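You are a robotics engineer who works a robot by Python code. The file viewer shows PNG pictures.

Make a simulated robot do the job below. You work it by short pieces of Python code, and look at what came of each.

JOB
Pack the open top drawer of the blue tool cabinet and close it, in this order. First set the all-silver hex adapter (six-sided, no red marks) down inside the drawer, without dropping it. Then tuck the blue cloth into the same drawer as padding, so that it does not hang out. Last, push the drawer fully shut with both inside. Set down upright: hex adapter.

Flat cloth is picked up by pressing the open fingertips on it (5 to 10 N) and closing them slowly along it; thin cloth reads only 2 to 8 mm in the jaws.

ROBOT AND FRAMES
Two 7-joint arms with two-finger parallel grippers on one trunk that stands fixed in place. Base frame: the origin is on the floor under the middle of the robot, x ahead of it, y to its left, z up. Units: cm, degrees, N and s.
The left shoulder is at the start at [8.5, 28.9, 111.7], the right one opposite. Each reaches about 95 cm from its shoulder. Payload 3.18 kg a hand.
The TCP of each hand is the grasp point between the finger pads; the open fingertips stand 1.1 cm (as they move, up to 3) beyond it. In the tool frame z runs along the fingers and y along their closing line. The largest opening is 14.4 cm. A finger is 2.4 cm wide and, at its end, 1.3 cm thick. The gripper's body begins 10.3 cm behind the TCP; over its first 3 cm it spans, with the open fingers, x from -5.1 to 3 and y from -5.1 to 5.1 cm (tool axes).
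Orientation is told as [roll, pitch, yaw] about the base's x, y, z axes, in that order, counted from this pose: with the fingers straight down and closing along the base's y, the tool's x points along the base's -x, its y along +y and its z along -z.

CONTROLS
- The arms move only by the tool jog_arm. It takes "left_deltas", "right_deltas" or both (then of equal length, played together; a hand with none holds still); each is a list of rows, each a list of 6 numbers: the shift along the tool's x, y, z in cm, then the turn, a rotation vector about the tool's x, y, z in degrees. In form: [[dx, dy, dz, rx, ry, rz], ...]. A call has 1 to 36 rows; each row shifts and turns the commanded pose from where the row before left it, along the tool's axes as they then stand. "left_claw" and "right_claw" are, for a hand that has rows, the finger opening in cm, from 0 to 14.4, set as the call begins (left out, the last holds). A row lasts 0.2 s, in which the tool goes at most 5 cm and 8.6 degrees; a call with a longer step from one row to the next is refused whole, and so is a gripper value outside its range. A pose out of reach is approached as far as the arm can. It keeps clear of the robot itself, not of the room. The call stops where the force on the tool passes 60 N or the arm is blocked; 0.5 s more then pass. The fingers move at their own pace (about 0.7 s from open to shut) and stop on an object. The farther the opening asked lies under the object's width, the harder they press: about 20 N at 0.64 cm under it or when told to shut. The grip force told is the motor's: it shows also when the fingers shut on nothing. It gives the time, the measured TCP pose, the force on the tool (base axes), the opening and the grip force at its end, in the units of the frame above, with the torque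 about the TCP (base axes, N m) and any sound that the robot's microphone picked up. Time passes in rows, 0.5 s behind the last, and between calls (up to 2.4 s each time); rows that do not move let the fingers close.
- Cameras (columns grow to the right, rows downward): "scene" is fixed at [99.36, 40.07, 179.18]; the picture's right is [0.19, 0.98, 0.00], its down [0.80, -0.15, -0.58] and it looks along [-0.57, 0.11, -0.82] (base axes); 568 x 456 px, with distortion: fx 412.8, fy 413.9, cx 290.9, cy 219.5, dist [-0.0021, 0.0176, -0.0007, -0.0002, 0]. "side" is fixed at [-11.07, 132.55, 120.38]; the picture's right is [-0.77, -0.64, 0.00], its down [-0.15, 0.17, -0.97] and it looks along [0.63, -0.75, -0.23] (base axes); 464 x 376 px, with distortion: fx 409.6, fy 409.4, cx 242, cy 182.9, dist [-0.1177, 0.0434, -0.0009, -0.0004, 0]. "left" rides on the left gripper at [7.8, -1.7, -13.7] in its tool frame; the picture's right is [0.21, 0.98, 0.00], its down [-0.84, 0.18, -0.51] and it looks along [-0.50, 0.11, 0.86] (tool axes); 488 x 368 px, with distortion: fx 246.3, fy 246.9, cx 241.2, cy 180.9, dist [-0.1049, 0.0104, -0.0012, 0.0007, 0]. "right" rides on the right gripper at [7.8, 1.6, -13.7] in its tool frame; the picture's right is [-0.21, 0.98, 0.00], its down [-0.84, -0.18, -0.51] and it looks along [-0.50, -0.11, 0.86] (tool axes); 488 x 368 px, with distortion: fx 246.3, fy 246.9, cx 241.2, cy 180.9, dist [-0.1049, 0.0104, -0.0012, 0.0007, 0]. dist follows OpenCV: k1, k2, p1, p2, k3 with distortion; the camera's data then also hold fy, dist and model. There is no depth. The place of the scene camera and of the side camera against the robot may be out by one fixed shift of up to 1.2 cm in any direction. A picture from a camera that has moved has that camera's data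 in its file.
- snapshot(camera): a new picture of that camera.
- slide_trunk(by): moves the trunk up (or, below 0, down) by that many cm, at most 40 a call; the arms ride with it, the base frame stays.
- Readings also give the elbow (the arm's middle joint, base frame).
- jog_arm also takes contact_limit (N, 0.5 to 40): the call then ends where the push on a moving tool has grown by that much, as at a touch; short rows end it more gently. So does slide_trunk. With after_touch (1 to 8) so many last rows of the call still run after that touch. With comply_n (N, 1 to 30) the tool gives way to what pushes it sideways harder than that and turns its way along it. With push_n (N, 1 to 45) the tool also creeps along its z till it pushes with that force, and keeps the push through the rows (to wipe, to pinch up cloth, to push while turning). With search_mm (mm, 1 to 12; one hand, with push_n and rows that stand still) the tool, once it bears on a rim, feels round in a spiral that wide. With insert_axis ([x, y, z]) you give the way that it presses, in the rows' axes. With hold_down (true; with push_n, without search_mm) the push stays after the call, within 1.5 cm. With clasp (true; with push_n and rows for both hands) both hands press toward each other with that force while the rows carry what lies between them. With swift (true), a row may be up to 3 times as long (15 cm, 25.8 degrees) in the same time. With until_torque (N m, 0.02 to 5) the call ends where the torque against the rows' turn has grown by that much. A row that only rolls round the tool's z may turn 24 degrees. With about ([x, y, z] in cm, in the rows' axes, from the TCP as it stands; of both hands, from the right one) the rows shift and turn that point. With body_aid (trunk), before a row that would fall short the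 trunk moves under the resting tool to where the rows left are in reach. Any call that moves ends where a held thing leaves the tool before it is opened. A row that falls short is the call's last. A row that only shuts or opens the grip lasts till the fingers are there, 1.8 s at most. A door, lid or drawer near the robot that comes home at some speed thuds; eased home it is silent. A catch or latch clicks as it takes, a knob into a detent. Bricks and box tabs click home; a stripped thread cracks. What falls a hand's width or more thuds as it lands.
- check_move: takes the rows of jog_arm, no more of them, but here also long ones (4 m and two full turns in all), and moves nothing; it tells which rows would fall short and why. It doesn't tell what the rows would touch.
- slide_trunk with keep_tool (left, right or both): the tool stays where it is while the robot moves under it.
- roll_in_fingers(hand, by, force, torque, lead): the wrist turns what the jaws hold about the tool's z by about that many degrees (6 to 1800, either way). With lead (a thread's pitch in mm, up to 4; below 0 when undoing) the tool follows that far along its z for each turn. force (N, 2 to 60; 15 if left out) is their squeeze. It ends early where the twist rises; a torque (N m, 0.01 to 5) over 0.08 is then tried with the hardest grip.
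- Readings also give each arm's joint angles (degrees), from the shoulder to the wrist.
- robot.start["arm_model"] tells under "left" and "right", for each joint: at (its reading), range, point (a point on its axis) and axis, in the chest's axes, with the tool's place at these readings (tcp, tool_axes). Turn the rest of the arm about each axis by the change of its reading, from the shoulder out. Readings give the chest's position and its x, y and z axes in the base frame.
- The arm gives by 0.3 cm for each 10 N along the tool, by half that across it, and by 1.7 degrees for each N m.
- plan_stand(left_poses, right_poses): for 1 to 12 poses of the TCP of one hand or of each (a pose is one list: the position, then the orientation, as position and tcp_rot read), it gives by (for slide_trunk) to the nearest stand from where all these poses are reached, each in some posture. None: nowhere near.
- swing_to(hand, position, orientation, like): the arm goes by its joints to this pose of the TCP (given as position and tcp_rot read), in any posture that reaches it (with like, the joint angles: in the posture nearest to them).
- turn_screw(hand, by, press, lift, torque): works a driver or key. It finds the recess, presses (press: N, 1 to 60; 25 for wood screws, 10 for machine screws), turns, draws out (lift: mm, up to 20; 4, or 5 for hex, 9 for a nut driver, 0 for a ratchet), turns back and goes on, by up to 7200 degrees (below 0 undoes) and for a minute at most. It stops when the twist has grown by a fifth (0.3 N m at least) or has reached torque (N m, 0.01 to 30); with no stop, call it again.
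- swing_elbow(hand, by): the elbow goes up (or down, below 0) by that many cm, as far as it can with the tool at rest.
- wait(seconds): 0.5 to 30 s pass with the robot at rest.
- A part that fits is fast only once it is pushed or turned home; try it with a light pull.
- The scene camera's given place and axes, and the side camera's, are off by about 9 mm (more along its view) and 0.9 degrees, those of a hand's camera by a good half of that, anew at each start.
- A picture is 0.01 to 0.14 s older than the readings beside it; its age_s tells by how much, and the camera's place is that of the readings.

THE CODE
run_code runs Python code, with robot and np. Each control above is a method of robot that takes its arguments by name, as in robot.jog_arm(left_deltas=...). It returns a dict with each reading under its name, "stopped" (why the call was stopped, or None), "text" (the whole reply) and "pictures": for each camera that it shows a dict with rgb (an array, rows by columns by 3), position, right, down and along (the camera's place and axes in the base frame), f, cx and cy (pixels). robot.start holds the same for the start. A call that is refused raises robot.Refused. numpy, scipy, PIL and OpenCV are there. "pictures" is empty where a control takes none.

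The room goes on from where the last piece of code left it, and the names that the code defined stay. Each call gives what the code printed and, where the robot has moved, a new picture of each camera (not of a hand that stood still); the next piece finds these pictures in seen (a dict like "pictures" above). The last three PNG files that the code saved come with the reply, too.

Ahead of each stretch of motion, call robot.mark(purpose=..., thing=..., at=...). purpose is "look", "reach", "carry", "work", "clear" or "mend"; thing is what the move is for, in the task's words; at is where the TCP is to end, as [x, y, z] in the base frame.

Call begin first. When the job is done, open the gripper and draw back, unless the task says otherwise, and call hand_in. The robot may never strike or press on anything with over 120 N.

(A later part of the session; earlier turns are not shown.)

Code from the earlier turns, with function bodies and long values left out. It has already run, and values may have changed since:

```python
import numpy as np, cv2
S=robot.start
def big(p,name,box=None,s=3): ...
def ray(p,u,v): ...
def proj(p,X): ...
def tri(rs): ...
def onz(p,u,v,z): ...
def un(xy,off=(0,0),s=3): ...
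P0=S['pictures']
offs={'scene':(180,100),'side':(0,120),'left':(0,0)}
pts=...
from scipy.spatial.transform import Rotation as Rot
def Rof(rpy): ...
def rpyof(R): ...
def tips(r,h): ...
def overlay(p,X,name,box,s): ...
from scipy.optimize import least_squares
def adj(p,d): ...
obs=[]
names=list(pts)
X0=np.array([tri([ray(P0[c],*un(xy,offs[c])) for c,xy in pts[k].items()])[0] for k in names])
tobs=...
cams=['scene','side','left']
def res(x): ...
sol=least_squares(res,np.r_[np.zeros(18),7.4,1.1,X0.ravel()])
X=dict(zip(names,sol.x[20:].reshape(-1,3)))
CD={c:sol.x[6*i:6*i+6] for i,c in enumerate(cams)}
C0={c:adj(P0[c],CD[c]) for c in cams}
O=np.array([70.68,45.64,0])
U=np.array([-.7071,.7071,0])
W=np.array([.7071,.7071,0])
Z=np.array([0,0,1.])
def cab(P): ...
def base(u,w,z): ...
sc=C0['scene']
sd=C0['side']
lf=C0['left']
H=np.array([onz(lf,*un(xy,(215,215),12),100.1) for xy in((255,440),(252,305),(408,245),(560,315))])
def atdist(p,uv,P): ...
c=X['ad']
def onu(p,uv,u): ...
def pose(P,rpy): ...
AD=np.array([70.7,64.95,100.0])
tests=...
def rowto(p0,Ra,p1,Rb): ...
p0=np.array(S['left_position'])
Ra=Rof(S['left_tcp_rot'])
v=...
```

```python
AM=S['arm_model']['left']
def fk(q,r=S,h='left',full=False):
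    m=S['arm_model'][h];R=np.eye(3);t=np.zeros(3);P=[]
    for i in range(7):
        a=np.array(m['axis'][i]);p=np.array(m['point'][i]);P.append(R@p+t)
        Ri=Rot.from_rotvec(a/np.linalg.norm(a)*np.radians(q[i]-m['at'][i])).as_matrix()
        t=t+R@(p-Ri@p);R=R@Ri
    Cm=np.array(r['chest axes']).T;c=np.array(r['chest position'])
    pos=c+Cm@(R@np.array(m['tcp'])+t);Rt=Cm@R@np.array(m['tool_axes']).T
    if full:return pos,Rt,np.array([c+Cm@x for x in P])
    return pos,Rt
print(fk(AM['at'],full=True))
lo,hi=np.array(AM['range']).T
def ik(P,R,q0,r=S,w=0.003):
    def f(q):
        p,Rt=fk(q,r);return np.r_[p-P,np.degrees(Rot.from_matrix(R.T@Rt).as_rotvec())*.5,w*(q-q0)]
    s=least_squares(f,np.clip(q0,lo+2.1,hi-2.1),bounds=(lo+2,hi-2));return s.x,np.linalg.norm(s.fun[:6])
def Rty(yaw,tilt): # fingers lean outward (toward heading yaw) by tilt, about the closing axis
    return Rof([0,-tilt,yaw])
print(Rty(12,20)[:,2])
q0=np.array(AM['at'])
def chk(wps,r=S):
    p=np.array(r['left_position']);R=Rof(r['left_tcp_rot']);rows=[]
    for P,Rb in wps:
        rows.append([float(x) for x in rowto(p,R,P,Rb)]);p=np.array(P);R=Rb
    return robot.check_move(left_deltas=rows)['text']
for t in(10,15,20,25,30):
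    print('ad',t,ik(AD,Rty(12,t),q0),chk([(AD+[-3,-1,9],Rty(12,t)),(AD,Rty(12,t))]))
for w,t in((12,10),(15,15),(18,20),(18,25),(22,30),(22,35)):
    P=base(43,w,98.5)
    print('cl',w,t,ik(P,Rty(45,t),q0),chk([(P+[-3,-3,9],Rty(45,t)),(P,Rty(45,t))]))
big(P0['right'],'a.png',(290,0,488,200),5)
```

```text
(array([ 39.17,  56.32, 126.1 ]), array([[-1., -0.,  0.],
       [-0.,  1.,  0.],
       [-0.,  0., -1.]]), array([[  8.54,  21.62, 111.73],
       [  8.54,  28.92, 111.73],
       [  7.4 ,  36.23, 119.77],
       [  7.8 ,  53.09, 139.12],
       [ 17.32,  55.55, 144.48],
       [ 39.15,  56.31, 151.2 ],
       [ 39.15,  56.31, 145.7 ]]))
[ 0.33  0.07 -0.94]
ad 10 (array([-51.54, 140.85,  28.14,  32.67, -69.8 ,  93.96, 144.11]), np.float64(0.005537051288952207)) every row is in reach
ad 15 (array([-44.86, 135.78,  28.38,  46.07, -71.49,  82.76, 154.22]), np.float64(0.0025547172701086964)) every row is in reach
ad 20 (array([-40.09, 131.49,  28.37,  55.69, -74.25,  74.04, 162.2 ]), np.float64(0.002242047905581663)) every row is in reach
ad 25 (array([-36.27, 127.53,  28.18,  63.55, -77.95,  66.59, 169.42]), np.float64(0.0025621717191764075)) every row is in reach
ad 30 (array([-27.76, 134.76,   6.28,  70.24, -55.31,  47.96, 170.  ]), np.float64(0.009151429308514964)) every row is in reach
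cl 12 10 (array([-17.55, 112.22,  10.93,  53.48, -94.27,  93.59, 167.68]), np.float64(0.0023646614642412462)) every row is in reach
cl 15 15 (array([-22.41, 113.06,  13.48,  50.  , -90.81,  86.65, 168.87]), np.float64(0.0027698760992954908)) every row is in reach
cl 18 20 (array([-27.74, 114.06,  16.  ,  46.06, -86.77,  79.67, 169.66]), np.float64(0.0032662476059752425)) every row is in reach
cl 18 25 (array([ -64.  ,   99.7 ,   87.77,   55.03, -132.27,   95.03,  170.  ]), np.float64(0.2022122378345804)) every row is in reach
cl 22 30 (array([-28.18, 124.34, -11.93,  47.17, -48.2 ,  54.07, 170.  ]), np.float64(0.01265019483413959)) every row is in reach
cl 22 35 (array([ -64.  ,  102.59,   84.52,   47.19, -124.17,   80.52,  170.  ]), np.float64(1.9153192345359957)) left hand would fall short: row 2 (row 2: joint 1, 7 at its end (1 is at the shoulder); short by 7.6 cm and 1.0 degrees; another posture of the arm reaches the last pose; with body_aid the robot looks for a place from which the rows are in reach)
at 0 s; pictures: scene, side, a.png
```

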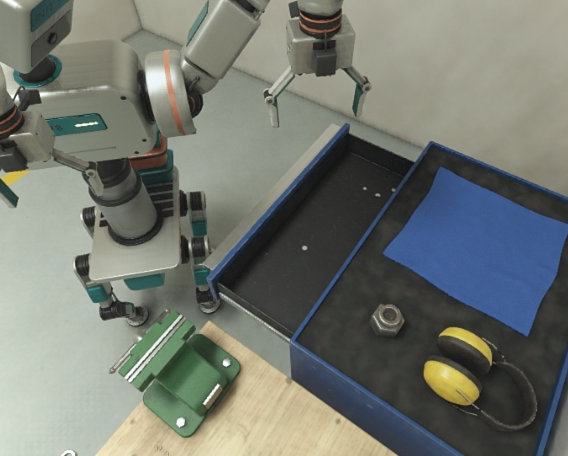

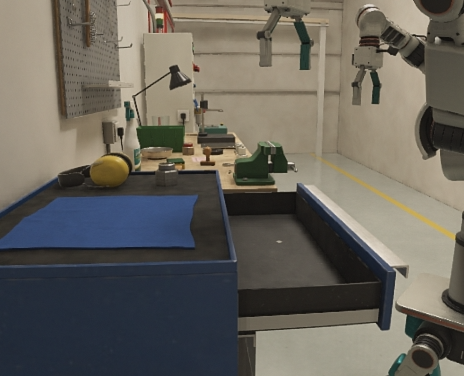

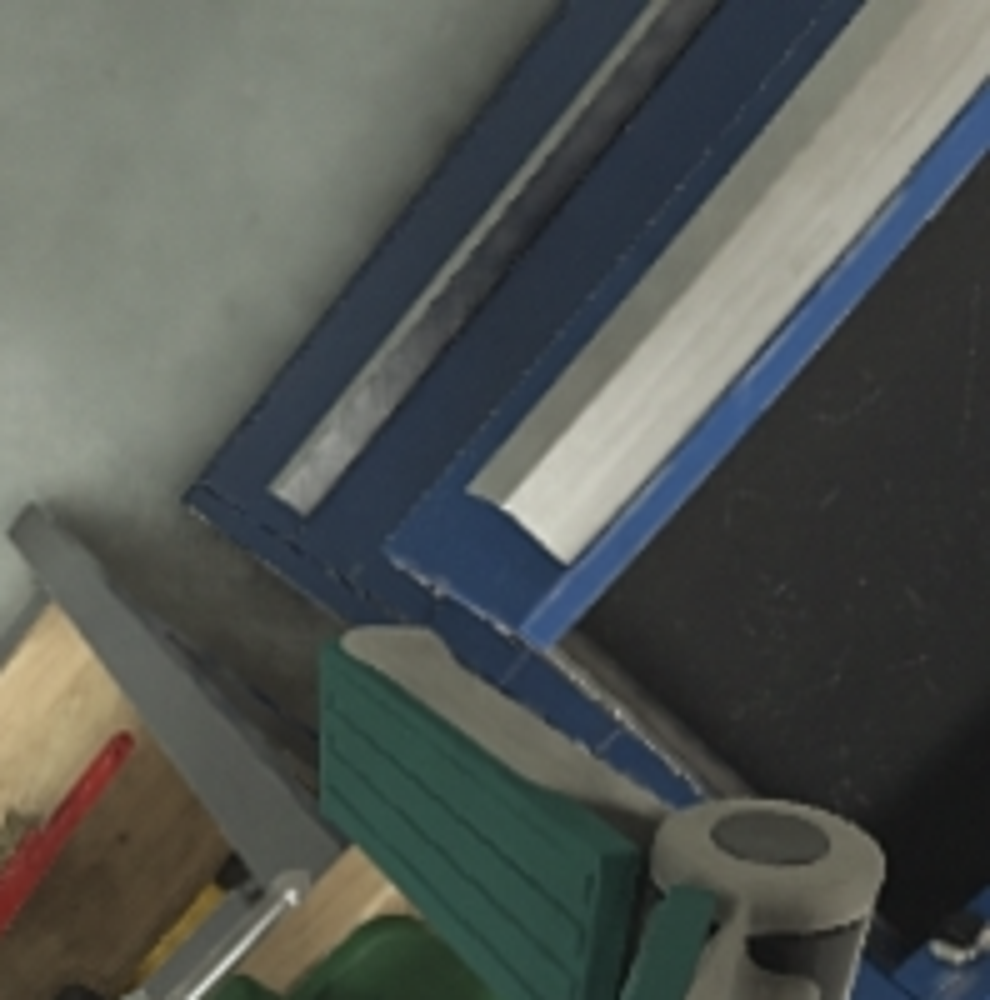

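```python
from scipy.spatial.transform import Slerp
from scipy.interpolate import PchipInterpolator
last=S
def cur(r=None):
    r=r or last
    return np.array(r['left_position'],float),Rof(r['left_tcp_rot'])
def plan(wps,v=3.5,wv=6.0,smooth=0.0,ease=True,start=None):
    p,R=start or cur()
    Ps=[p]+[np.array(w[0],float) for w in wps];Rs=[R]+[w[1] for w in wps]
    L=[0]
    for i in range(1,len(Ps)):
        a=np.degrees(Rot.from_matrix(Rs[i-1].T@Rs[i]).magnitude())
        L.append(L[-1]+max(np.linalg.norm(Ps[i]-Ps[i-1])/v,a/wv,1e-3))
    L=np.array(L);sl=Slerp(L,Rot.from_matrix(np.array(Rs)))
    Ps=np.array(Ps)
    f=PchipInterpolator(L,Ps) if smooth else (lambda s:np.array([np.interp(s,L,Ps[:,k]) for k in range(3)]))
    n=int(np.ceil(L[-1]))+(2 if ease else 0)
    wt=np.ones(n)
    if ease and n>=4: wt[[0,-1]]=.35;wt[[1,-2]]=.7
    s=np.minimum(np.cumsum(wt)/wt.sum()*L[-1],L[-1])
    rows=[];path=[]
    for x in s:
        P=f(x);Rb=sl(x).as_matrix()
        rows.append([float(y) for y in rowto(p,R,P,Rb)]);p,R=P,Rb;path.append((P,Rb))
    return rows,path
def show(r):
    print('stopped',r['stopped'],'t',r['time_s'])
    for k in('left_position','left_tcp_rot','left_force','left_moment','left_finger_gap','left_finger_force','left_joint angles','left_elbow','chest position'):print(' ',k,r.get(k))
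    print('  cab',cab(r['left_position']))
    for l in r['text'].split('\n'):
        if not l.startswith(('left_','right_','time_s','chest','trunk')):print('  >',l)
def jog(rows,**k):
    global last
    last=robot.jog_arm(left_deltas=rows,**k);show(last);return last
def mark(p,t,at): robot.mark(purpose=p,thing=t,at=[round(float(x),1) for x in at])
Rg=Rty(12,15)
G=np.array([70.7,64.95,98.6])-1.5*Rg[:,2]
pre=G-8.5*Rg[:,2]
rows,path=plan([(pre,Rg)])
c=robot.check_move(left_deltas=rows)['text'];print(len(rows),c)
if 'every row' in c:
    mark('reach','hex adapter',G)
    jog(rows,left_claw=9.0)
    big(last['pictures']['left'],'a.png',None,3)
```

```text
13 every row is in reach
stopped None t 3.2
  left_position [68.26, 64.15, 108.43]
  left_tcp_rot [-0.1, -14.9, 12.0]
  left_force [0.7, 0.0, -0.3]
  left_moment [0.0, 0.0, 0.02]
  left_finger_gap 9.0
  left_finger_force 0.0
  left_joint angles [-36.6, 135.6, 30.3, 46.7, -79.8, 94.4, 151.1]
  left_elbow [29.66, 53.2, 128.78]
  chest position [6.59, 0.03, 112.07]
  cab [ 14.8   11.38 108.43]
  > left joints allow a turn about the tool's z of: [320.0, -20.0]
Traceback (most recent call last):
  File "code8", line 45, in <module>
    big(last['pictures']['left'],'a.png',None,3)
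        ~~~~~~~~~~~~~~~~^^^^^^^^
KeyError: 'left'
at 3 s; pictures: scene, left, side
```

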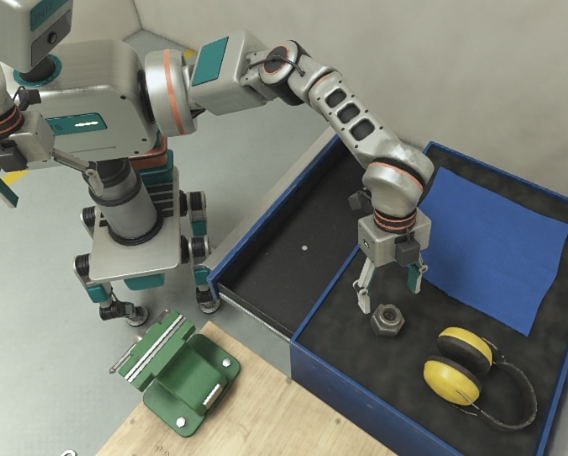

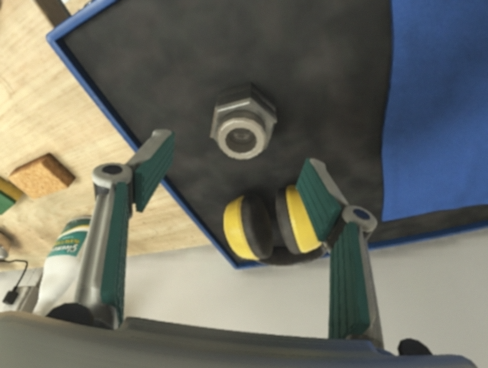

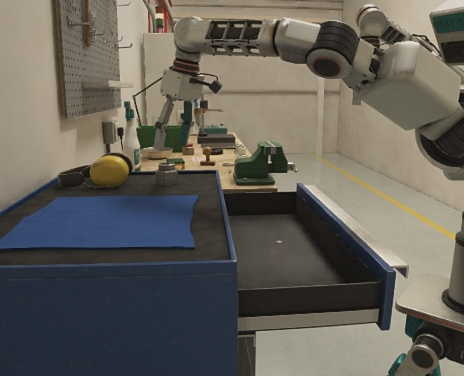

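```python
P1=dict(seen);r1=last
l1=adj(P1['left'],CD['left'])
big(P1['left'],'a.png',(195,70,295,170),9)
big(P1['left'],'b.png',None,3)
overlay(adj(P1['side'],CD['side']),np.vstack([tips(last,'left')+1.7*Rg[:,2],X['ad']]),'c.png',(130,60,230,200),7)
print(proj(l1,X['ad']),proj(l1,X['cabFR']))
```

```text
[[239.41 144.28]] [[53.43 42.38]]
at 3 s; pictures: a.png, b.png, c.png
```

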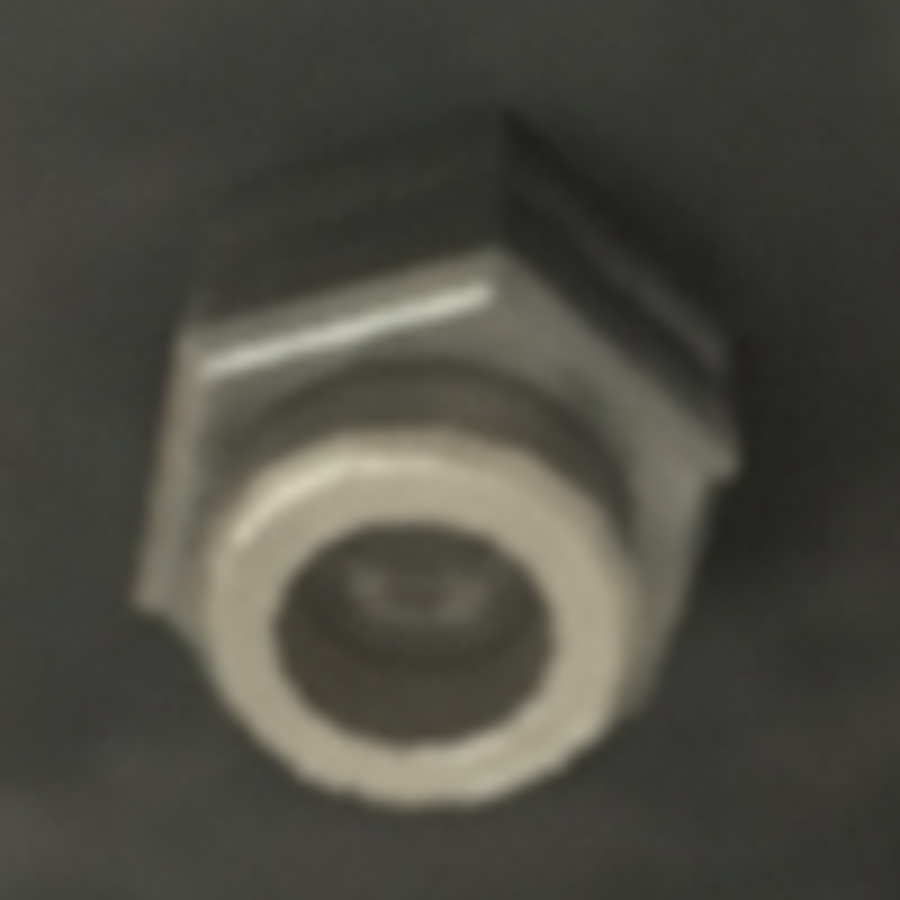

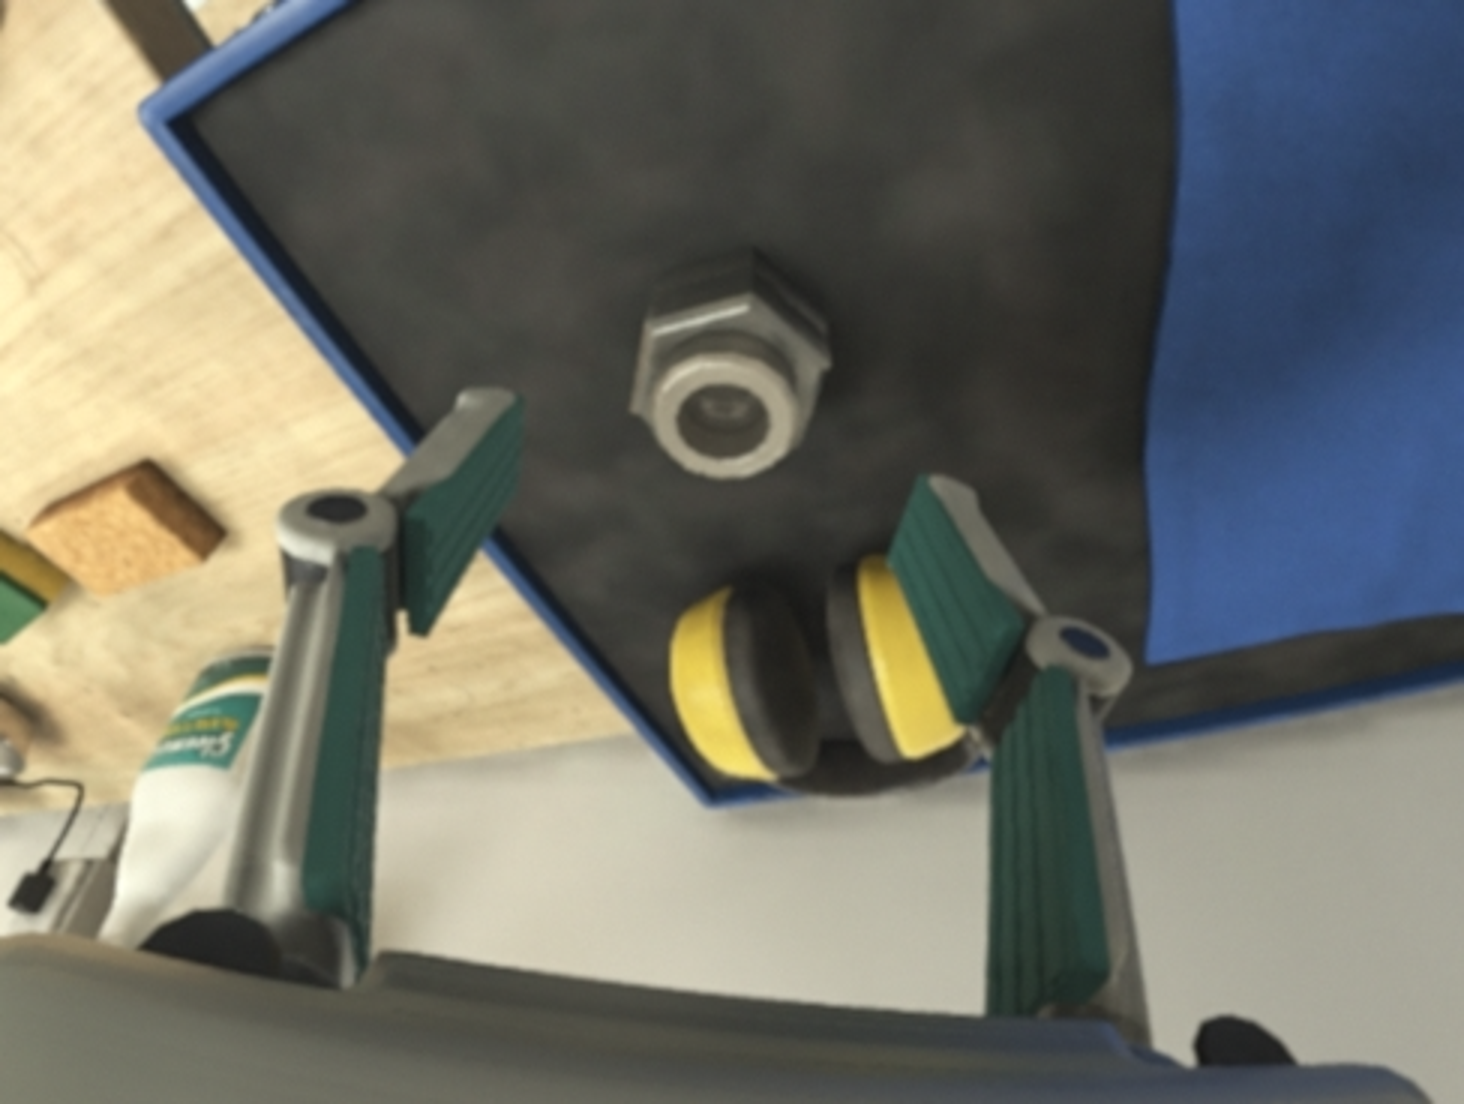

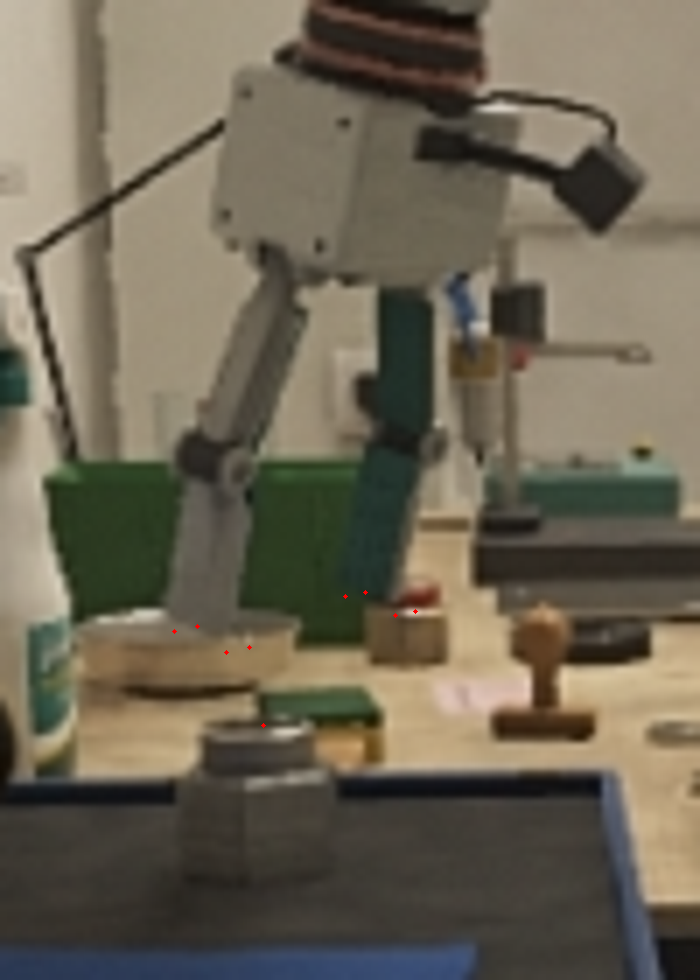

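```python
PV={'scene':P0['scene'],'side':P0['side'],'left':P0['left'],'left1':P1['left']}
base_of={'scene':'scene','side':'side','left':'left','left1':'left'}
obs2=obs+[('ad','left1',np.array(un((416,632),(195,70),9)),.7),('cabFR','left1',np.array(un((148,112))),1.2),('clD','left1',np.array(un((1146,665))),.7),
 ('cabBR','left1',np.array(un((708,803))),1),('cabBR','left',np.array(un((795,950))),1)]
names2=names+['cabBR']
X0=np.array([X[k] for k in names]+[base(0,46,96.8)])
t1=[('left1',1.2,-1,un((524,400))),('left1',-1.2,-1,un((521,478))),('left1',1.2,1,un((924,476))),('left1',-1.2,1,un((888,555)))]
def res2(x):
    D={c:x[6*i:6*i+6] for i,c in enumerate(cams)};g,tz,g1,tz1=x[18:22];X=dict(zip(names2,x[22:].reshape(-1,3)))
    C={c:adj(PV[c],D[base_of[c]]) for c in PV};r=[]
    for c in cams:
        sp,sr=(0.3,0.35) if c=='left' else (0.8,0.6)
        r+=list(D[c][:3]/sp)+list(D[c][3:]/sr)
    r+=[(g-7.4)/.5,(tz-1.1)/.2,(g1-4.6)/.3,(tz1-2.6)/.4]
    for k,c,uv,s in obs2: r+=list((proj(C[c],X[k])[0]-uv)/s)
    for h,c,tx,s,e,uv in tobs:
        Pt=np.array(S[h+'_position'])+Rof(S[h+'_tcp_rot'])@np.array([tx,s*(g+e),tz])
        r+=list((proj(C[c],Pt)[0]-uv)/1.0)
    p,R=cur(r1)
    for c,tx,s,uv in t1: r+=list((proj(C[c],p+R@np.array([tx,s*g1,tz1]))[0]-uv)/1.5)
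    r+=list((proj(C['side'],p+R@np.array([0,-g1,tz1]))[0]-un((366,598),(130,60),7))/1.0)
    r+=list((proj(C['side'],p+R@np.array([0,g1+.6,tz1]))[0]-un((200,628),(130,60),7))/1.0)
    for a,b in(('cabFR','cabFL'),('cabFR','cabBR'),('clA','clB'),('clA','clD'),('drR','drL'),('dot','dot2'),('dot','dot3'),('dot','dot4'),('hL','hR')):
        r.append((X[a][2]-X[b][2])/.15)
    return np.array(r)
sol=least_squares(res2,np.r_[sol.x[:20],4.6,2.6,X0.ravel()])
print(sol.cost,sol.x[:18].reshape(3,6),sol.x[18:22])
X=dict(zip(names2,sol.x[22:].reshape(-1,3)))
for k in X:print(k,X[k],cab(X[k]))
CD={c:sol.x[6*i:6*i+6] for i,c in enumerate(cams)}
l1=adj(P1['left'],CD['left'])
for z in(99.3,99.6):
    H=np.array([onz(l1,*un(xy,(195,70),9),z) for xy in((135,603),(182,338),(500,250),(742,462),(640,715))]);print(H,np.linalg.norm(np.diff(H,axis=0),axis=1), np.degrees(np.arctan2(np.diff(H,axis=0)[:,1],np.diff(H,axis=0)[:,0])),(H[0]+H[3])/2,(H[1]+H[4])/2)
sd=adj(P0['side'],CD['side'])
for xy in((380,225),(245,310),(520,305),(255,478),(510,470)): print(atdist(sd,un(xy,(135,145),12),X['ad']))
```

```text
30.85867527989284 [[ 1.23  0.02  2.17  0.21 -1.11 -0.11]
 [-0.14  0.5  -1.28  0.41  0.62  0.2 ]
 [ 0.29  0.04  0.69 -0.01 -0.09 -0.06]] [7.39 0.85 4.65 2.61]
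cabFR [70.23 45.56 96.97] [ 0.26 -0.37 96.97]
cabFL [22.71 93.16 97.03] [67.53 -0.32 97.03]
clA [54.39 69.38 96.59] [28.31  5.27 96.59]
clB [31.58 92.47 96.56] [60.76  5.47 96.56]
clD [77.85 91.67 96.59] [27.48 37.62 96.59]
drR [51.25 29.63 93.01] [  2.42 -25.06  93.01]
drL [ 7.1  73.88 93.02] [ 64.92 -24.99  93.02]
dot [41.78 53.92 83.73] [ 26.29 -14.58  83.73]
dot2 [25.   75.31 83.73] [ 53.28 -11.32  83.73]
dot3 [28.09 78.26 83.72] [53.18 -7.05 83.72]
dot4 [27.1  83.35 83.73] [57.48 -4.16 83.73]
ad [ 70.21  64.76 101.64] [ 13.85  13.19 101.64]
hL [ 5.8  69.64 92.68] [ 62.85 -28.9   92.68]
hR [47.15 28.29 92.68] [  4.37 -28.9   92.68]
cabBR [102.35  77.44  96.97] [ 0.1  44.88 96.97]
[[72.76 62.38 99.3 ]
 [69.52 61.78 99.3 ]
 [67.33 64.25 99.3 ]
 [68.37 67.47 99.3 ]
 [71.71 68.04 99.3 ]] [3.29 3.3  3.38 3.39] [-169.49  131.59   72.13    9.66] [70.56 64.92 99.3 ] [70.61 64.91 99.3 ]
[[72.54 62.36 99.6 ]
 [69.35 61.76 99.6 ]
 [67.19 64.19 99.6 ]
 [68.21 67.36 99.6 ]
 [71.5  67.92 99.6 ]] [3.24 3.25 3.33 3.34] [-169.49  131.59   72.13    9.66] [70.38 64.86 99.6 ] [70.43 64.84 99.6 ]
[ 70.39  64.96 101.67]
[72.27 67.28 99.9 ]
[68.45 62.7  99.79]
[72.25 67.25 96.14]
[68.68 62.97 96.08]
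at 3 s; pictures: none, as the robot has not moved
```

```python
Rg=Rty(11.3,15)
G=np.array([70.3,64.83,98.7])-1.5*Rg[:,2]
rows,path=plan([(G,Rg)],v=2.0)
mark('reach','hex adapter',G)
jog(rows)
if not last['stopped']:
    jog([[0]*6]*3,left_claw=4.6)
```

```text
stopped None t 5.1
  left_position [70.15, 64.81, 100.01]
  left_tcp_rot [0.0, -14.9, 11.5]
  left_force [0.3, -0.4, 0.5]
  left_moment [0.02, -0.01, 0.02]
  left_finger_gap 9.0
  left_finger_force 0.2
  left_joint angles [-46.4, 132.8, 35.4, 48.1, -79.5, 84.8, 155.5]
  left_elbow [31.4, 54.32, 124.91]
  chest position [6.39, -0.07, 112.41]
  cab [ 13.93  13.18 100.01]
  > left joints allow a turn about the tool's z of: [320.0, -20.0]
stopped None t 6.5
  left_position [70.14, 64.78, 100.03]
  left_tcp_rot [0.0, -15.0, 11.2]
  left_force [0.8, -0.5, 2.4]
  left_moment [0.11, 0.05, -0.01]
  left_finger_gap 5.53
  left_finger_force 18.9
  left_joint angles [-46.4, 132.7, 35.4, 48.1, -79.4, 84.7, 155.1]
  left_elbow [31.04, 54.52, 124.66]
  chest position [6.38, -0.11, 112.41]
  cab [ 13.92  13.15 100.03]
  > left joints allow a turn about the tool's z of: [320.0, -20.0]
at 7 s; pictures: scene, left, side
```

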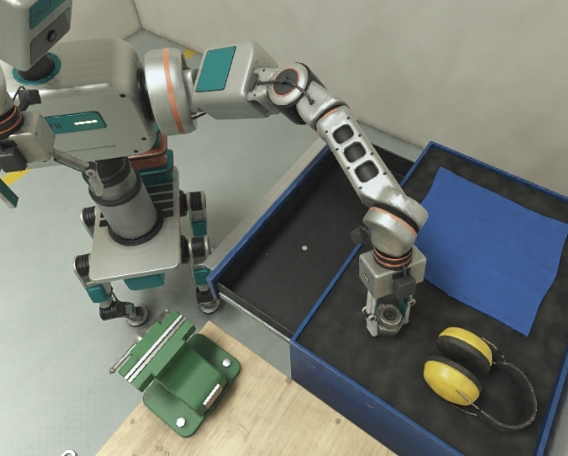

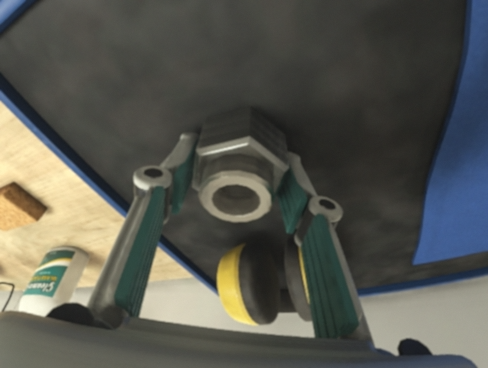

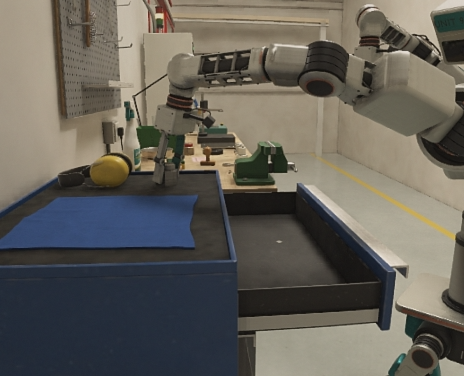

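```python
PL=base(14,-11.5,87.5)
mark('carry','hex adapter',PL)
p,R=cur()
rows,path=plan([(p+[0,0,2.5],Rg),(base(14,10.5,105.3),Rg),(base(14,-6,105.3),Rg),(base(14,-11.2,101),Rg),(base(14,-11.5,90.0),Rg)],v=2.6,smooth=1)
print(np.array([cab(x[0]) for x in path]))
c=robot.check_move(left_deltas=rows)['text'];print(len(rows),c)
if 'every row' in c: jog(rows)
```

```text
[[ 13.92  13.15 100.98]
 [ 13.92  13.14 102.66]
 [ 13.97  11.53 104.9 ]
 [ 14.02   9.37 105.3 ]
 [ 14.04   7.01 105.3 ]
 [ 14.04   4.39 105.3 ]
 [ 14.03   1.66 105.3 ]
 [ 14.02  -1.06 105.3 ]
 [ 14.01  -3.65 105.3 ]
 [ 14.    -5.98 105.3 ]
 [ 14.    -8.43 104.41]
 [ 14.   -10.58 102.43]
 [ 14.   -11.24 100.38]
 [ 14.   -11.36  98.22]
 [ 14.   -11.44  95.79]
 [ 14.   -11.48  93.1 ]
 [ 14.   -11.5   91.06]
 [ 14.   -11.5   90.  ]]
18 left hand would fall short: row 11, 12, 13, 14, 15, 16, 17, 18 (row 11: joint 1, 7 at its end (1 is at the shoulder); short by 2.5 cm and 0.0 degrees; another posture of the arm reaches the last pose; with body_aid the robot looks for a place from which the rows are in reach)
at 7 s; pictures: scene, side
```

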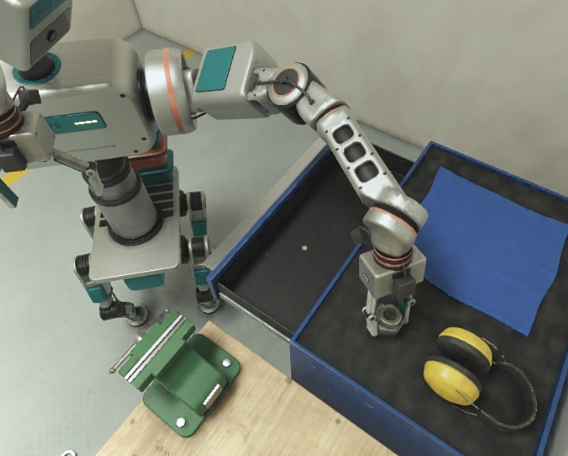

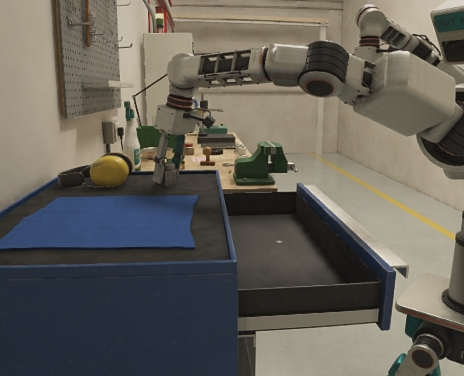

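```python
qc=np.array(last['left_joint angles'])
for yaw in(0,-10,-20,-30,-45):
    Rp=Rty(yaw,15);Rm=Rty(11.3+(yaw-11.3)*.75,15)
    rows,path=plan([(p+[0,0,2.5],Rg),(base(14,10.5,105.3),Rg),(base(14,-6,105.3),Rm),(base(14,-11.2,101),Rp),(base(14,-11.5,87.0),Rp)],v=2.6,smooth=1)
    q=qc
    for P,Rb in path:q,e=ik(P,Rb,q,last)
    print(yaw,q,round(e,2),fk(q,last,full=True)[2][3],robot.check_move(left_deltas=rows)['text'])
```

```text
0 [-17.88 145.   -13.39 113.31 -39.33  25.09 170.  ] 2.45 [ 24.46  50.21 136.89] left hand would fall short: row 13, 14, 15, 16, 17, 18, 19 (row 13: joint 1, 7 at its end (1 is at the shoulder); short by 2.2 cm and 0.0 degrees; another posture of the arm reaches the last pose; with body_aid the robot looks for a place from which the rows are in reach)
-10 [ -64.     98.05   71.49  111.15 -116.01   87.9   170.  ] 2.65 [ 16.33  64.38 113.48] every row is in reach
-20 [ -37.31  101.06   40.08  113.8  -110.88   77.77  170.  ] 0.0 [ 16.5   64.09 116.54] every row is in reach
-30 [ -24.66  105.88   23.34  111.89 -100.58   69.99  158.96] 0.0 [ 16.96  63.42 119.77] every row is in reach
-45 [-26.94 106.22  25.24 108.55 -95.17  71.24 138.82] 0.0 [ 17.39  63.33 119.68] every row is in reach
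at 7 s; pictures: scene, side
```

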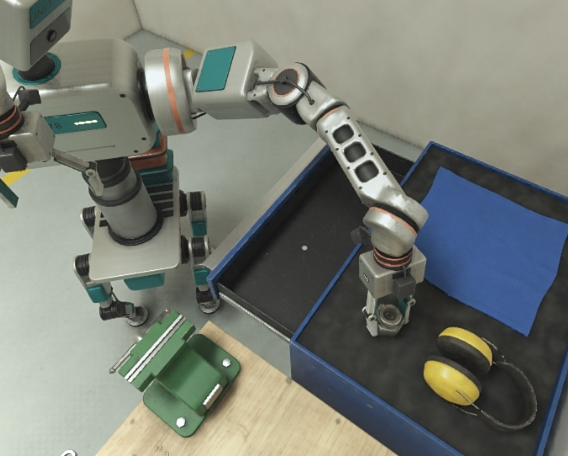

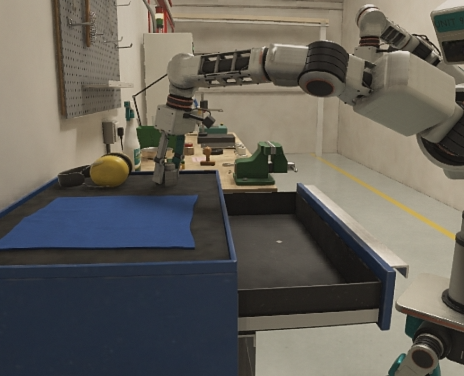

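```python
yaw=-25;Rp=Rty(yaw,15);Rm=Rty(11.3+(yaw-11.3)*.75,15)
rows,path=plan([(p+[0,0,2.5],Rg),(base(14,10.5,105.3),Rg),(base(14,-6,105.3),Rm),(base(14,-11.2,101),Rp),(base(14,-11.5,89.6),Rp)],v=2.6,smooth=1)
c=robot.check_move(left_deltas=rows)['text'];print(len(rows),c)
mark('carry','hex adapter',PL)
if 'every row' in c: jog(rows)
```

```text
18 every row is in reach
stopped None t 10.6
  left_position [52.37, 47.67, 89.44]
  left_tcp_rot [0.2, -15.0, -25.0]
  left_force [0.2, 0.3, -9.0]
  left_moment [0.0, 0.04, 0.0]
  left_finger_gap 5.53
  left_finger_force 18.7
  left_joint angles [-18.3, 105.6, 21.5, 113.4, -102.2, 74.4, 163.6]
  left_elbow [16.09, 63.49, 119.91]
  chest position [6.48, 0.01, 112.2]
  cab [ 14.38 -11.51  89.44]
  > left joints allow a turn about the tool's z of: [330.0, -10.0]
at 11 s; pictures: scene, left, side
```

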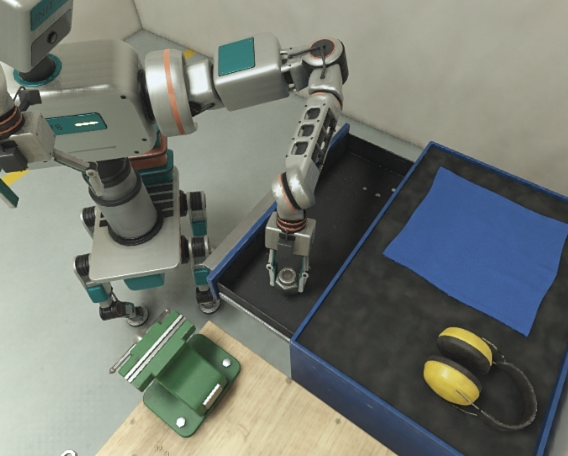

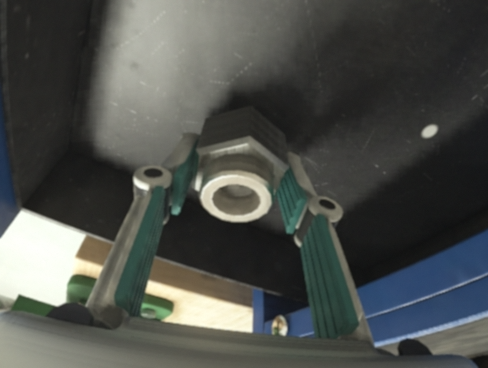

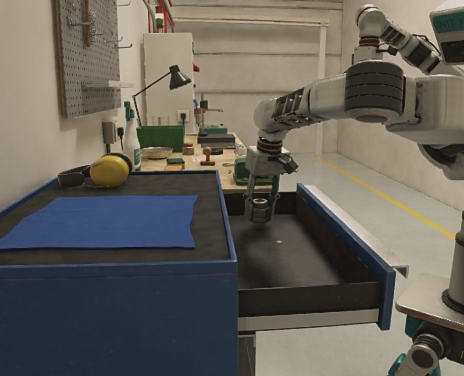

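```python
p,R=cur()
d=R.T@np.array([0,0,-1.])
rows=[list(map(float,d*s))+[0,0,0] for s in [.45,.45,.35]+[.22]*10]
mark('carry','hex adapter',PL)
jog(rows,contact_limit=6)
```

```text
stopped stopped in row 8 (left hand): the force on the tool changed by as much as was asked; the commanded pose now lies on the row's line, as far along as the tool got t 12.7
  left_position [52.48, 47.6, 87.7]
  left_tcp_rot [0.1, -14.9, -25.0]
  left_force [0.5, 0.6, -8.1]
  left_moment [-0.01, 0.03, 0.02]
  left_finger_gap 5.53
  left_finger_force 18.4
  left_joint angles [-20.9, 105.9, 21.4, 113.3, -102.3, 71.4, 165.0]
  left_elbow [16.74, 63.67, 119.45]
  chest position [6.47, 0.0, 112.19]
  cab [ 14.26 -11.48  87.7 ]
  > left joints allow a turn about the tool's z of: [330.0, -10.0]
  > stopped in row 8 (left hand): the force on the tool changed by as much as was asked; the commanded pose now lies on the row's line, as far along as the tool got
at 13 s; pictures: scene, left, side
```

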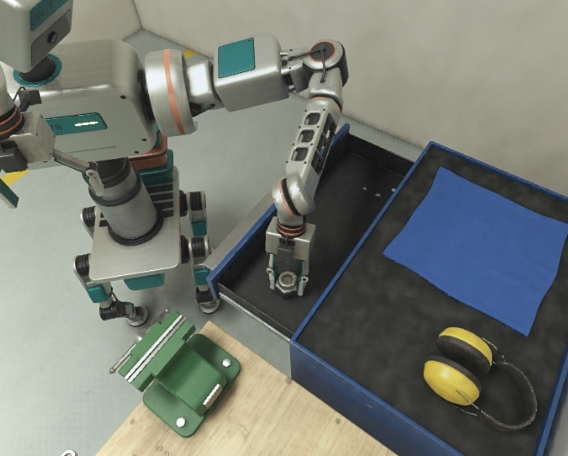

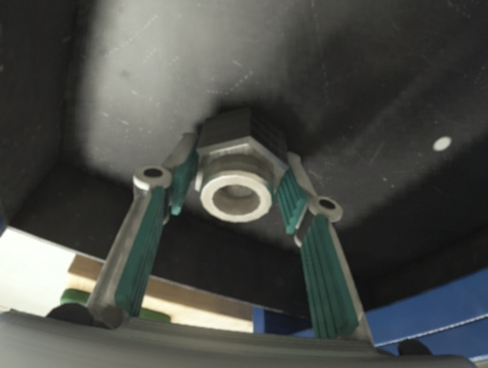

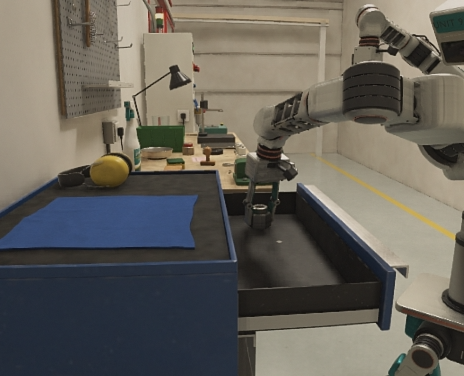

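```python
jog([list(map(float,d*s))+[0,0,0] for s in [.13,.12,0,0]])
```

```text
stopped None t 13.6
  left_position [52.47, 47.59, 87.7]
  left_tcp_rot [0.1, -15.0, -25.0]
  left_force [2.8, 0.8, 1.8]
  left_moment [-0.07, 0.1, -0.02]
  left_finger_gap 5.53
  left_finger_force 18.5
  left_joint angles [-21.0, 105.8, 21.4, 113.3, -102.3, 71.2, 165.0]
  left_elbow [16.53, 63.54, 120.27]
  chest position [6.41, 0.04, 112.2]
  cab [ 14.26 -11.5   87.7 ]
  > left joints allow a turn about the tool's z of: [330.0, 0.0]
at 14 s; pictures: scene, side
```

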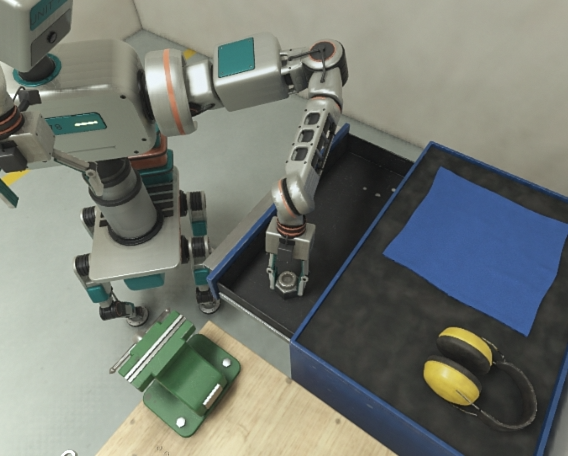

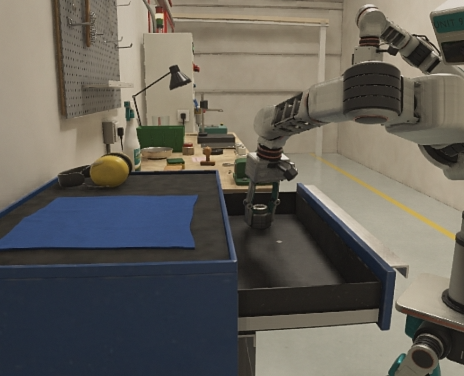

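```python
p,R=cur();qc=np.array(last['left_joint angles'])
def tcp_for_tip(Pt,Rb,ext=2.6): return np.array(Pt)-ext*Rb[:,2]
for (u,w,yaw,t) in((43,20,35,25),(43,19,35,20),(42,18,30,20),(42,17,35,15),(43,20,45,25),(42,20,30,25),(44,22,35,30),(42,18,45,20)):
    Rc=Rty(yaw,t);Pc=tcp_for_tip(base(u,w,96.6),Rc)
    wps=[(p+[0,0,9],R),(base(20,-8,105),Rty(-12,15)),(Pc+[-1,-1,5],Rc),(Pc,Rc),(Pc+[-3,-3,14],Rty(yaw-10,t)),(base(42,-11,120),Rty(-20,5)),(base(36,-12,90),Rty(-45,0))]
    q=qc;out=[];st=(p,R)
    for wp in wps:
        rows,path=plan([wp],start=st);st=wp
        for P,Rb in path:q,e=ik(P,Rb,q,last)
        out.append((np.round(q).astype(int).tolist(),round(float(e),1)))
    print((u,w,yaw,t),cab(Pc),chk(wps,last));print('   ',out[3:])
```

```text
(43, 20, 35, 25) [43.19 18.92 98.96] every row is in reach
    [([-26, 108, 24, 49, -94, 77, 161], 0.0), ([-7, 114, 19, 47, -99, 97, 142], 0.0), ([36, 128, -14, 84, -102, 132, 99], 0.0), ([53, 109, -50, 112, -109, 97, 114], 0.0)]
(43, 19, 35, 20) [43.15 18.12 99.04] every row is in reach
    [([-32, 112, 26, 42, -90, 84, 155], 0.0), ([-14, 118, 19, 40, -96, 103, 136], 0.0), ([36, 128, -14, 84, -102, 132, 99], 0.0), ([53, 109, -50, 112, -109, 97, 114], 0.0)]
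(42, 18, 30, 20) [42.23 17.14 99.04] every row is in reach
    [([-27, 110, 24, 47, -92, 84, 153], 0.0), ([-10, 117, 18, 44, -97, 103, 134], 0.0), ([36, 128, -14, 84, -102, 132, 99], 0.0), ([53, 109, -50, 112, -109, 97, 114], 0.0)]
(42, 17, 35, 15) [42.12 16.34 99.11] every row is in reach
    [([-33, 114, 25, 41, -90, 90, 153], 0.0), ([-16, 120, 17, 39, -96, 108, 134], 0.0), ([36, 128, -14, 84, -102, 131, 99], 0.0), ([53, 109, -50, 112, -109, 97, 114], 0.0)]
(43, 20, 45, 25) [43.   18.9  98.96] every row is in reach
    [([-58, 102, 79, 51, -128, 92, 170], 0.0), ([-37, 104, 78, 51, -144, 116, 146], 0.0), ([39, 114, 0, 84, -139, 162, 82], 0.0), ([81, 104, -70, 112, -121, 110, 109], 0.0)]
(42, 20, 30, 25) [42.28 18.94 98.96] every row is in reach
    [([-27, 108, 25, 48, -91, 77, 155], 0.0), ([-10, 114, 20, 45, -96, 97, 136], 0.0), ([36, 128, -14, 84, -102, 131, 99], 0.0), ([53, 109, -50, 112, -109, 97, 114], 0.0)]
(44, 22, 35, 30) [44.22 20.72 98.85] every row is in reach
    [([-26, 106, 25, 49, -93, 71, 163], 0.0), ([-6, 111, 20, 47, -99, 91, 143], 0.0), ([36, 128, -14, 84, -102, 131, 99], 0.0), ([53, 109, -50, 112, -109, 97, 114], 0.0)]
(42, 18, 45, 20) [42.   17.11 99.04] every row is in reach
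    [([-41, 105, 53, 50, -118, 93, 170], 0.0), ([-21, 109, 49, 50, -129, 115, 149], 0.0), ([39, 114, 0, 84, -138, 160, 83], 0.0), ([80, 104, -69, 112, -120, 109, 109], 0.0)]
at 14 s; pictures: scene, side
```

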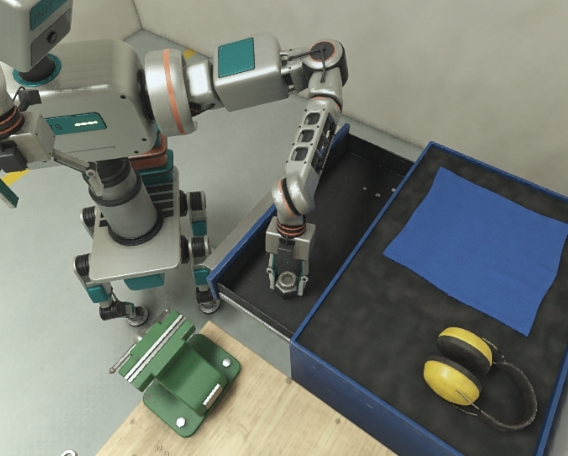

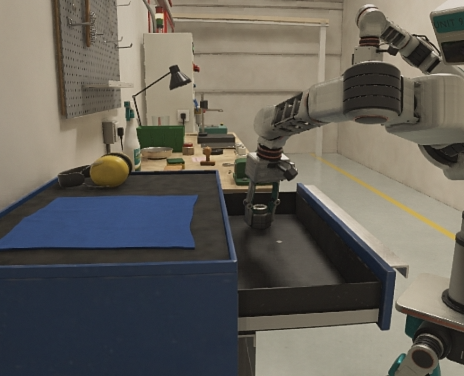

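```python
Rc=Rty(35,18);Pc=tcp_for_tip(base(42.5,18,96.6),Rc)-[0,0,-0.3]
pre=Pc-2.5*Rc[:,2]
r_up,path=plan([(p+[0,0,9],R),(base(19,-9,104.5),Rty(-14,15)),(base(36,10,106),Rty(25,18)),(pre,Rc)],v=3.2,smooth=1)
print(np.array([cab(x[0]) for x in path]))
c=robot.check_move(left_deltas=r_up)['text'];print(len(r_up),c)
if 'every row' in c:
    mark('clear','hex adapter',p+[0,0,9])
    jog([[0]*6]*2,left_claw=8.0)
    if last['left_finger_gap']>7.5:
        mark('reach','blue cloth',Pc)
        jog(r_up)
```

```text
[[ 14.26 -11.5   88.9 ]
 [ 14.26 -11.5   91.22]
 [ 14.26 -11.5   94.37]
 [ 14.3  -11.48  97.34]
 [ 15.53 -11.03 100.63]
 [ 17.58 -10.05 103.47]
 [ 19.36  -8.64 104.59]
 [ 21.07  -6.81 104.95]
 [ 23.    -4.62 105.25]
 [ 25.12  -2.17 105.5 ]
 [ 27.36   0.43 105.69]
 [ 29.66   3.09 105.83]
 [ 31.97   5.71 105.93]
 [ 34.23   8.17 105.99]
 [ 36.39  10.39 105.98]
 [ 38.5   12.45 105.19]
 [ 40.58  14.44 103.64]
 [ 42.04  15.78 102.37]
 [ 42.77  16.45 101.75]]
19 every row is in reach
stopped None t 15.5
  left_position [52.47, 47.61, 87.71]
  left_tcp_rot [0.2, -15.0, -25.0]
  left_force [0.5, -0.3, 0.1]
  left_moment [0.01, -0.01, 0.0]
  left_finger_gap 8.0
  left_finger_force 0.1
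  left_joint angles [-20.9, 105.9, 21.3, 113.3, -102.3, 71.2, 165.0]
  left_elbow [16.52, 63.65, 120.21]
  chest position [6.4, 0.05, 112.19]
  cab [ 14.27 -11.48  87.71]
  > left joints allow a turn about the tool's z of: [330.0, -10.0]
stopped None t 20.2
  left_position [51.86, 87.59, 101.46]
  left_tcp_rot [0.1, -18.1, 35.2]
  left_force [-0.7, 0.3, -0.2]
  left_moment [0.01, -0.04, 0.01]
  left_finger_gap 8.0
  left_finger_force 0.1
  left_joint angles [-26.0, 112.4, 22.1, 44.8, -93.2, 88.8, 155.2]
  left_elbow [19.05, 62.23, 122.58]
  chest position [6.33, 0.0, 112.42]
  cab [ 42.97  16.36 101.46]
  > left joints allow a turn about the tool's z of: [320.0, -10.0]
at 20 s; pictures: scene, left, side
```

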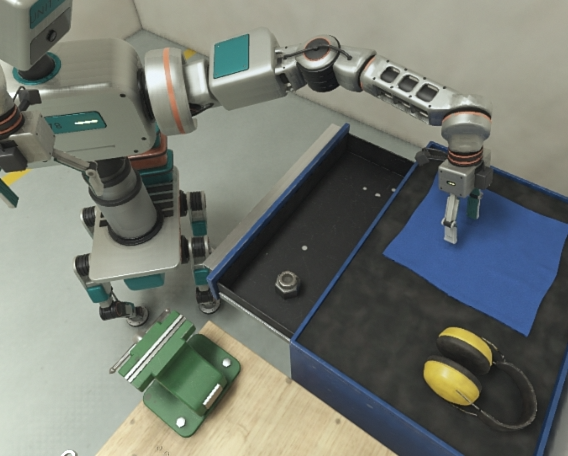

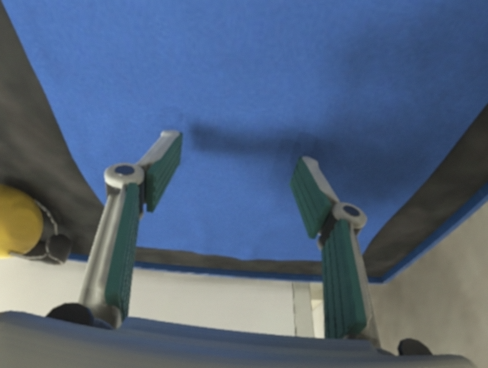

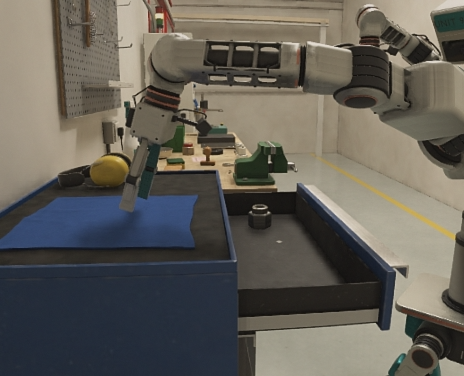

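```python
mark('reach','blue cloth',Pc)
jog([[0,0,.6,0,0,0],[0,0,.5,0,0,0],[0,0,.3,0,0,0]]+[[0]*6]*5,push_n=7)
```

```text
stopped None t 22.0
  left_position [52.56, 87.93, 99.28]
  left_tcp_rot [0.0, -18.1, 35.2]
  left_force [-2.6, -1.0, 6.5]
  left_moment [-0.09, 0.05, -0.01]
  left_finger_gap 8.07
  left_finger_force 0.9
  left_joint angles [-31.6, 112.5, 24.0, 42.7, -89.6, 85.6, 155.3]
  left_elbow [20.29, 61.95, 121.55]
  chest position [6.26, -0.02, 112.47]
  cab [42.72 17.09 99.28]
  > left joints allow a turn about the tool's z of: [320.0, -10.0]
at 22 s; pictures: scene, left, side
```

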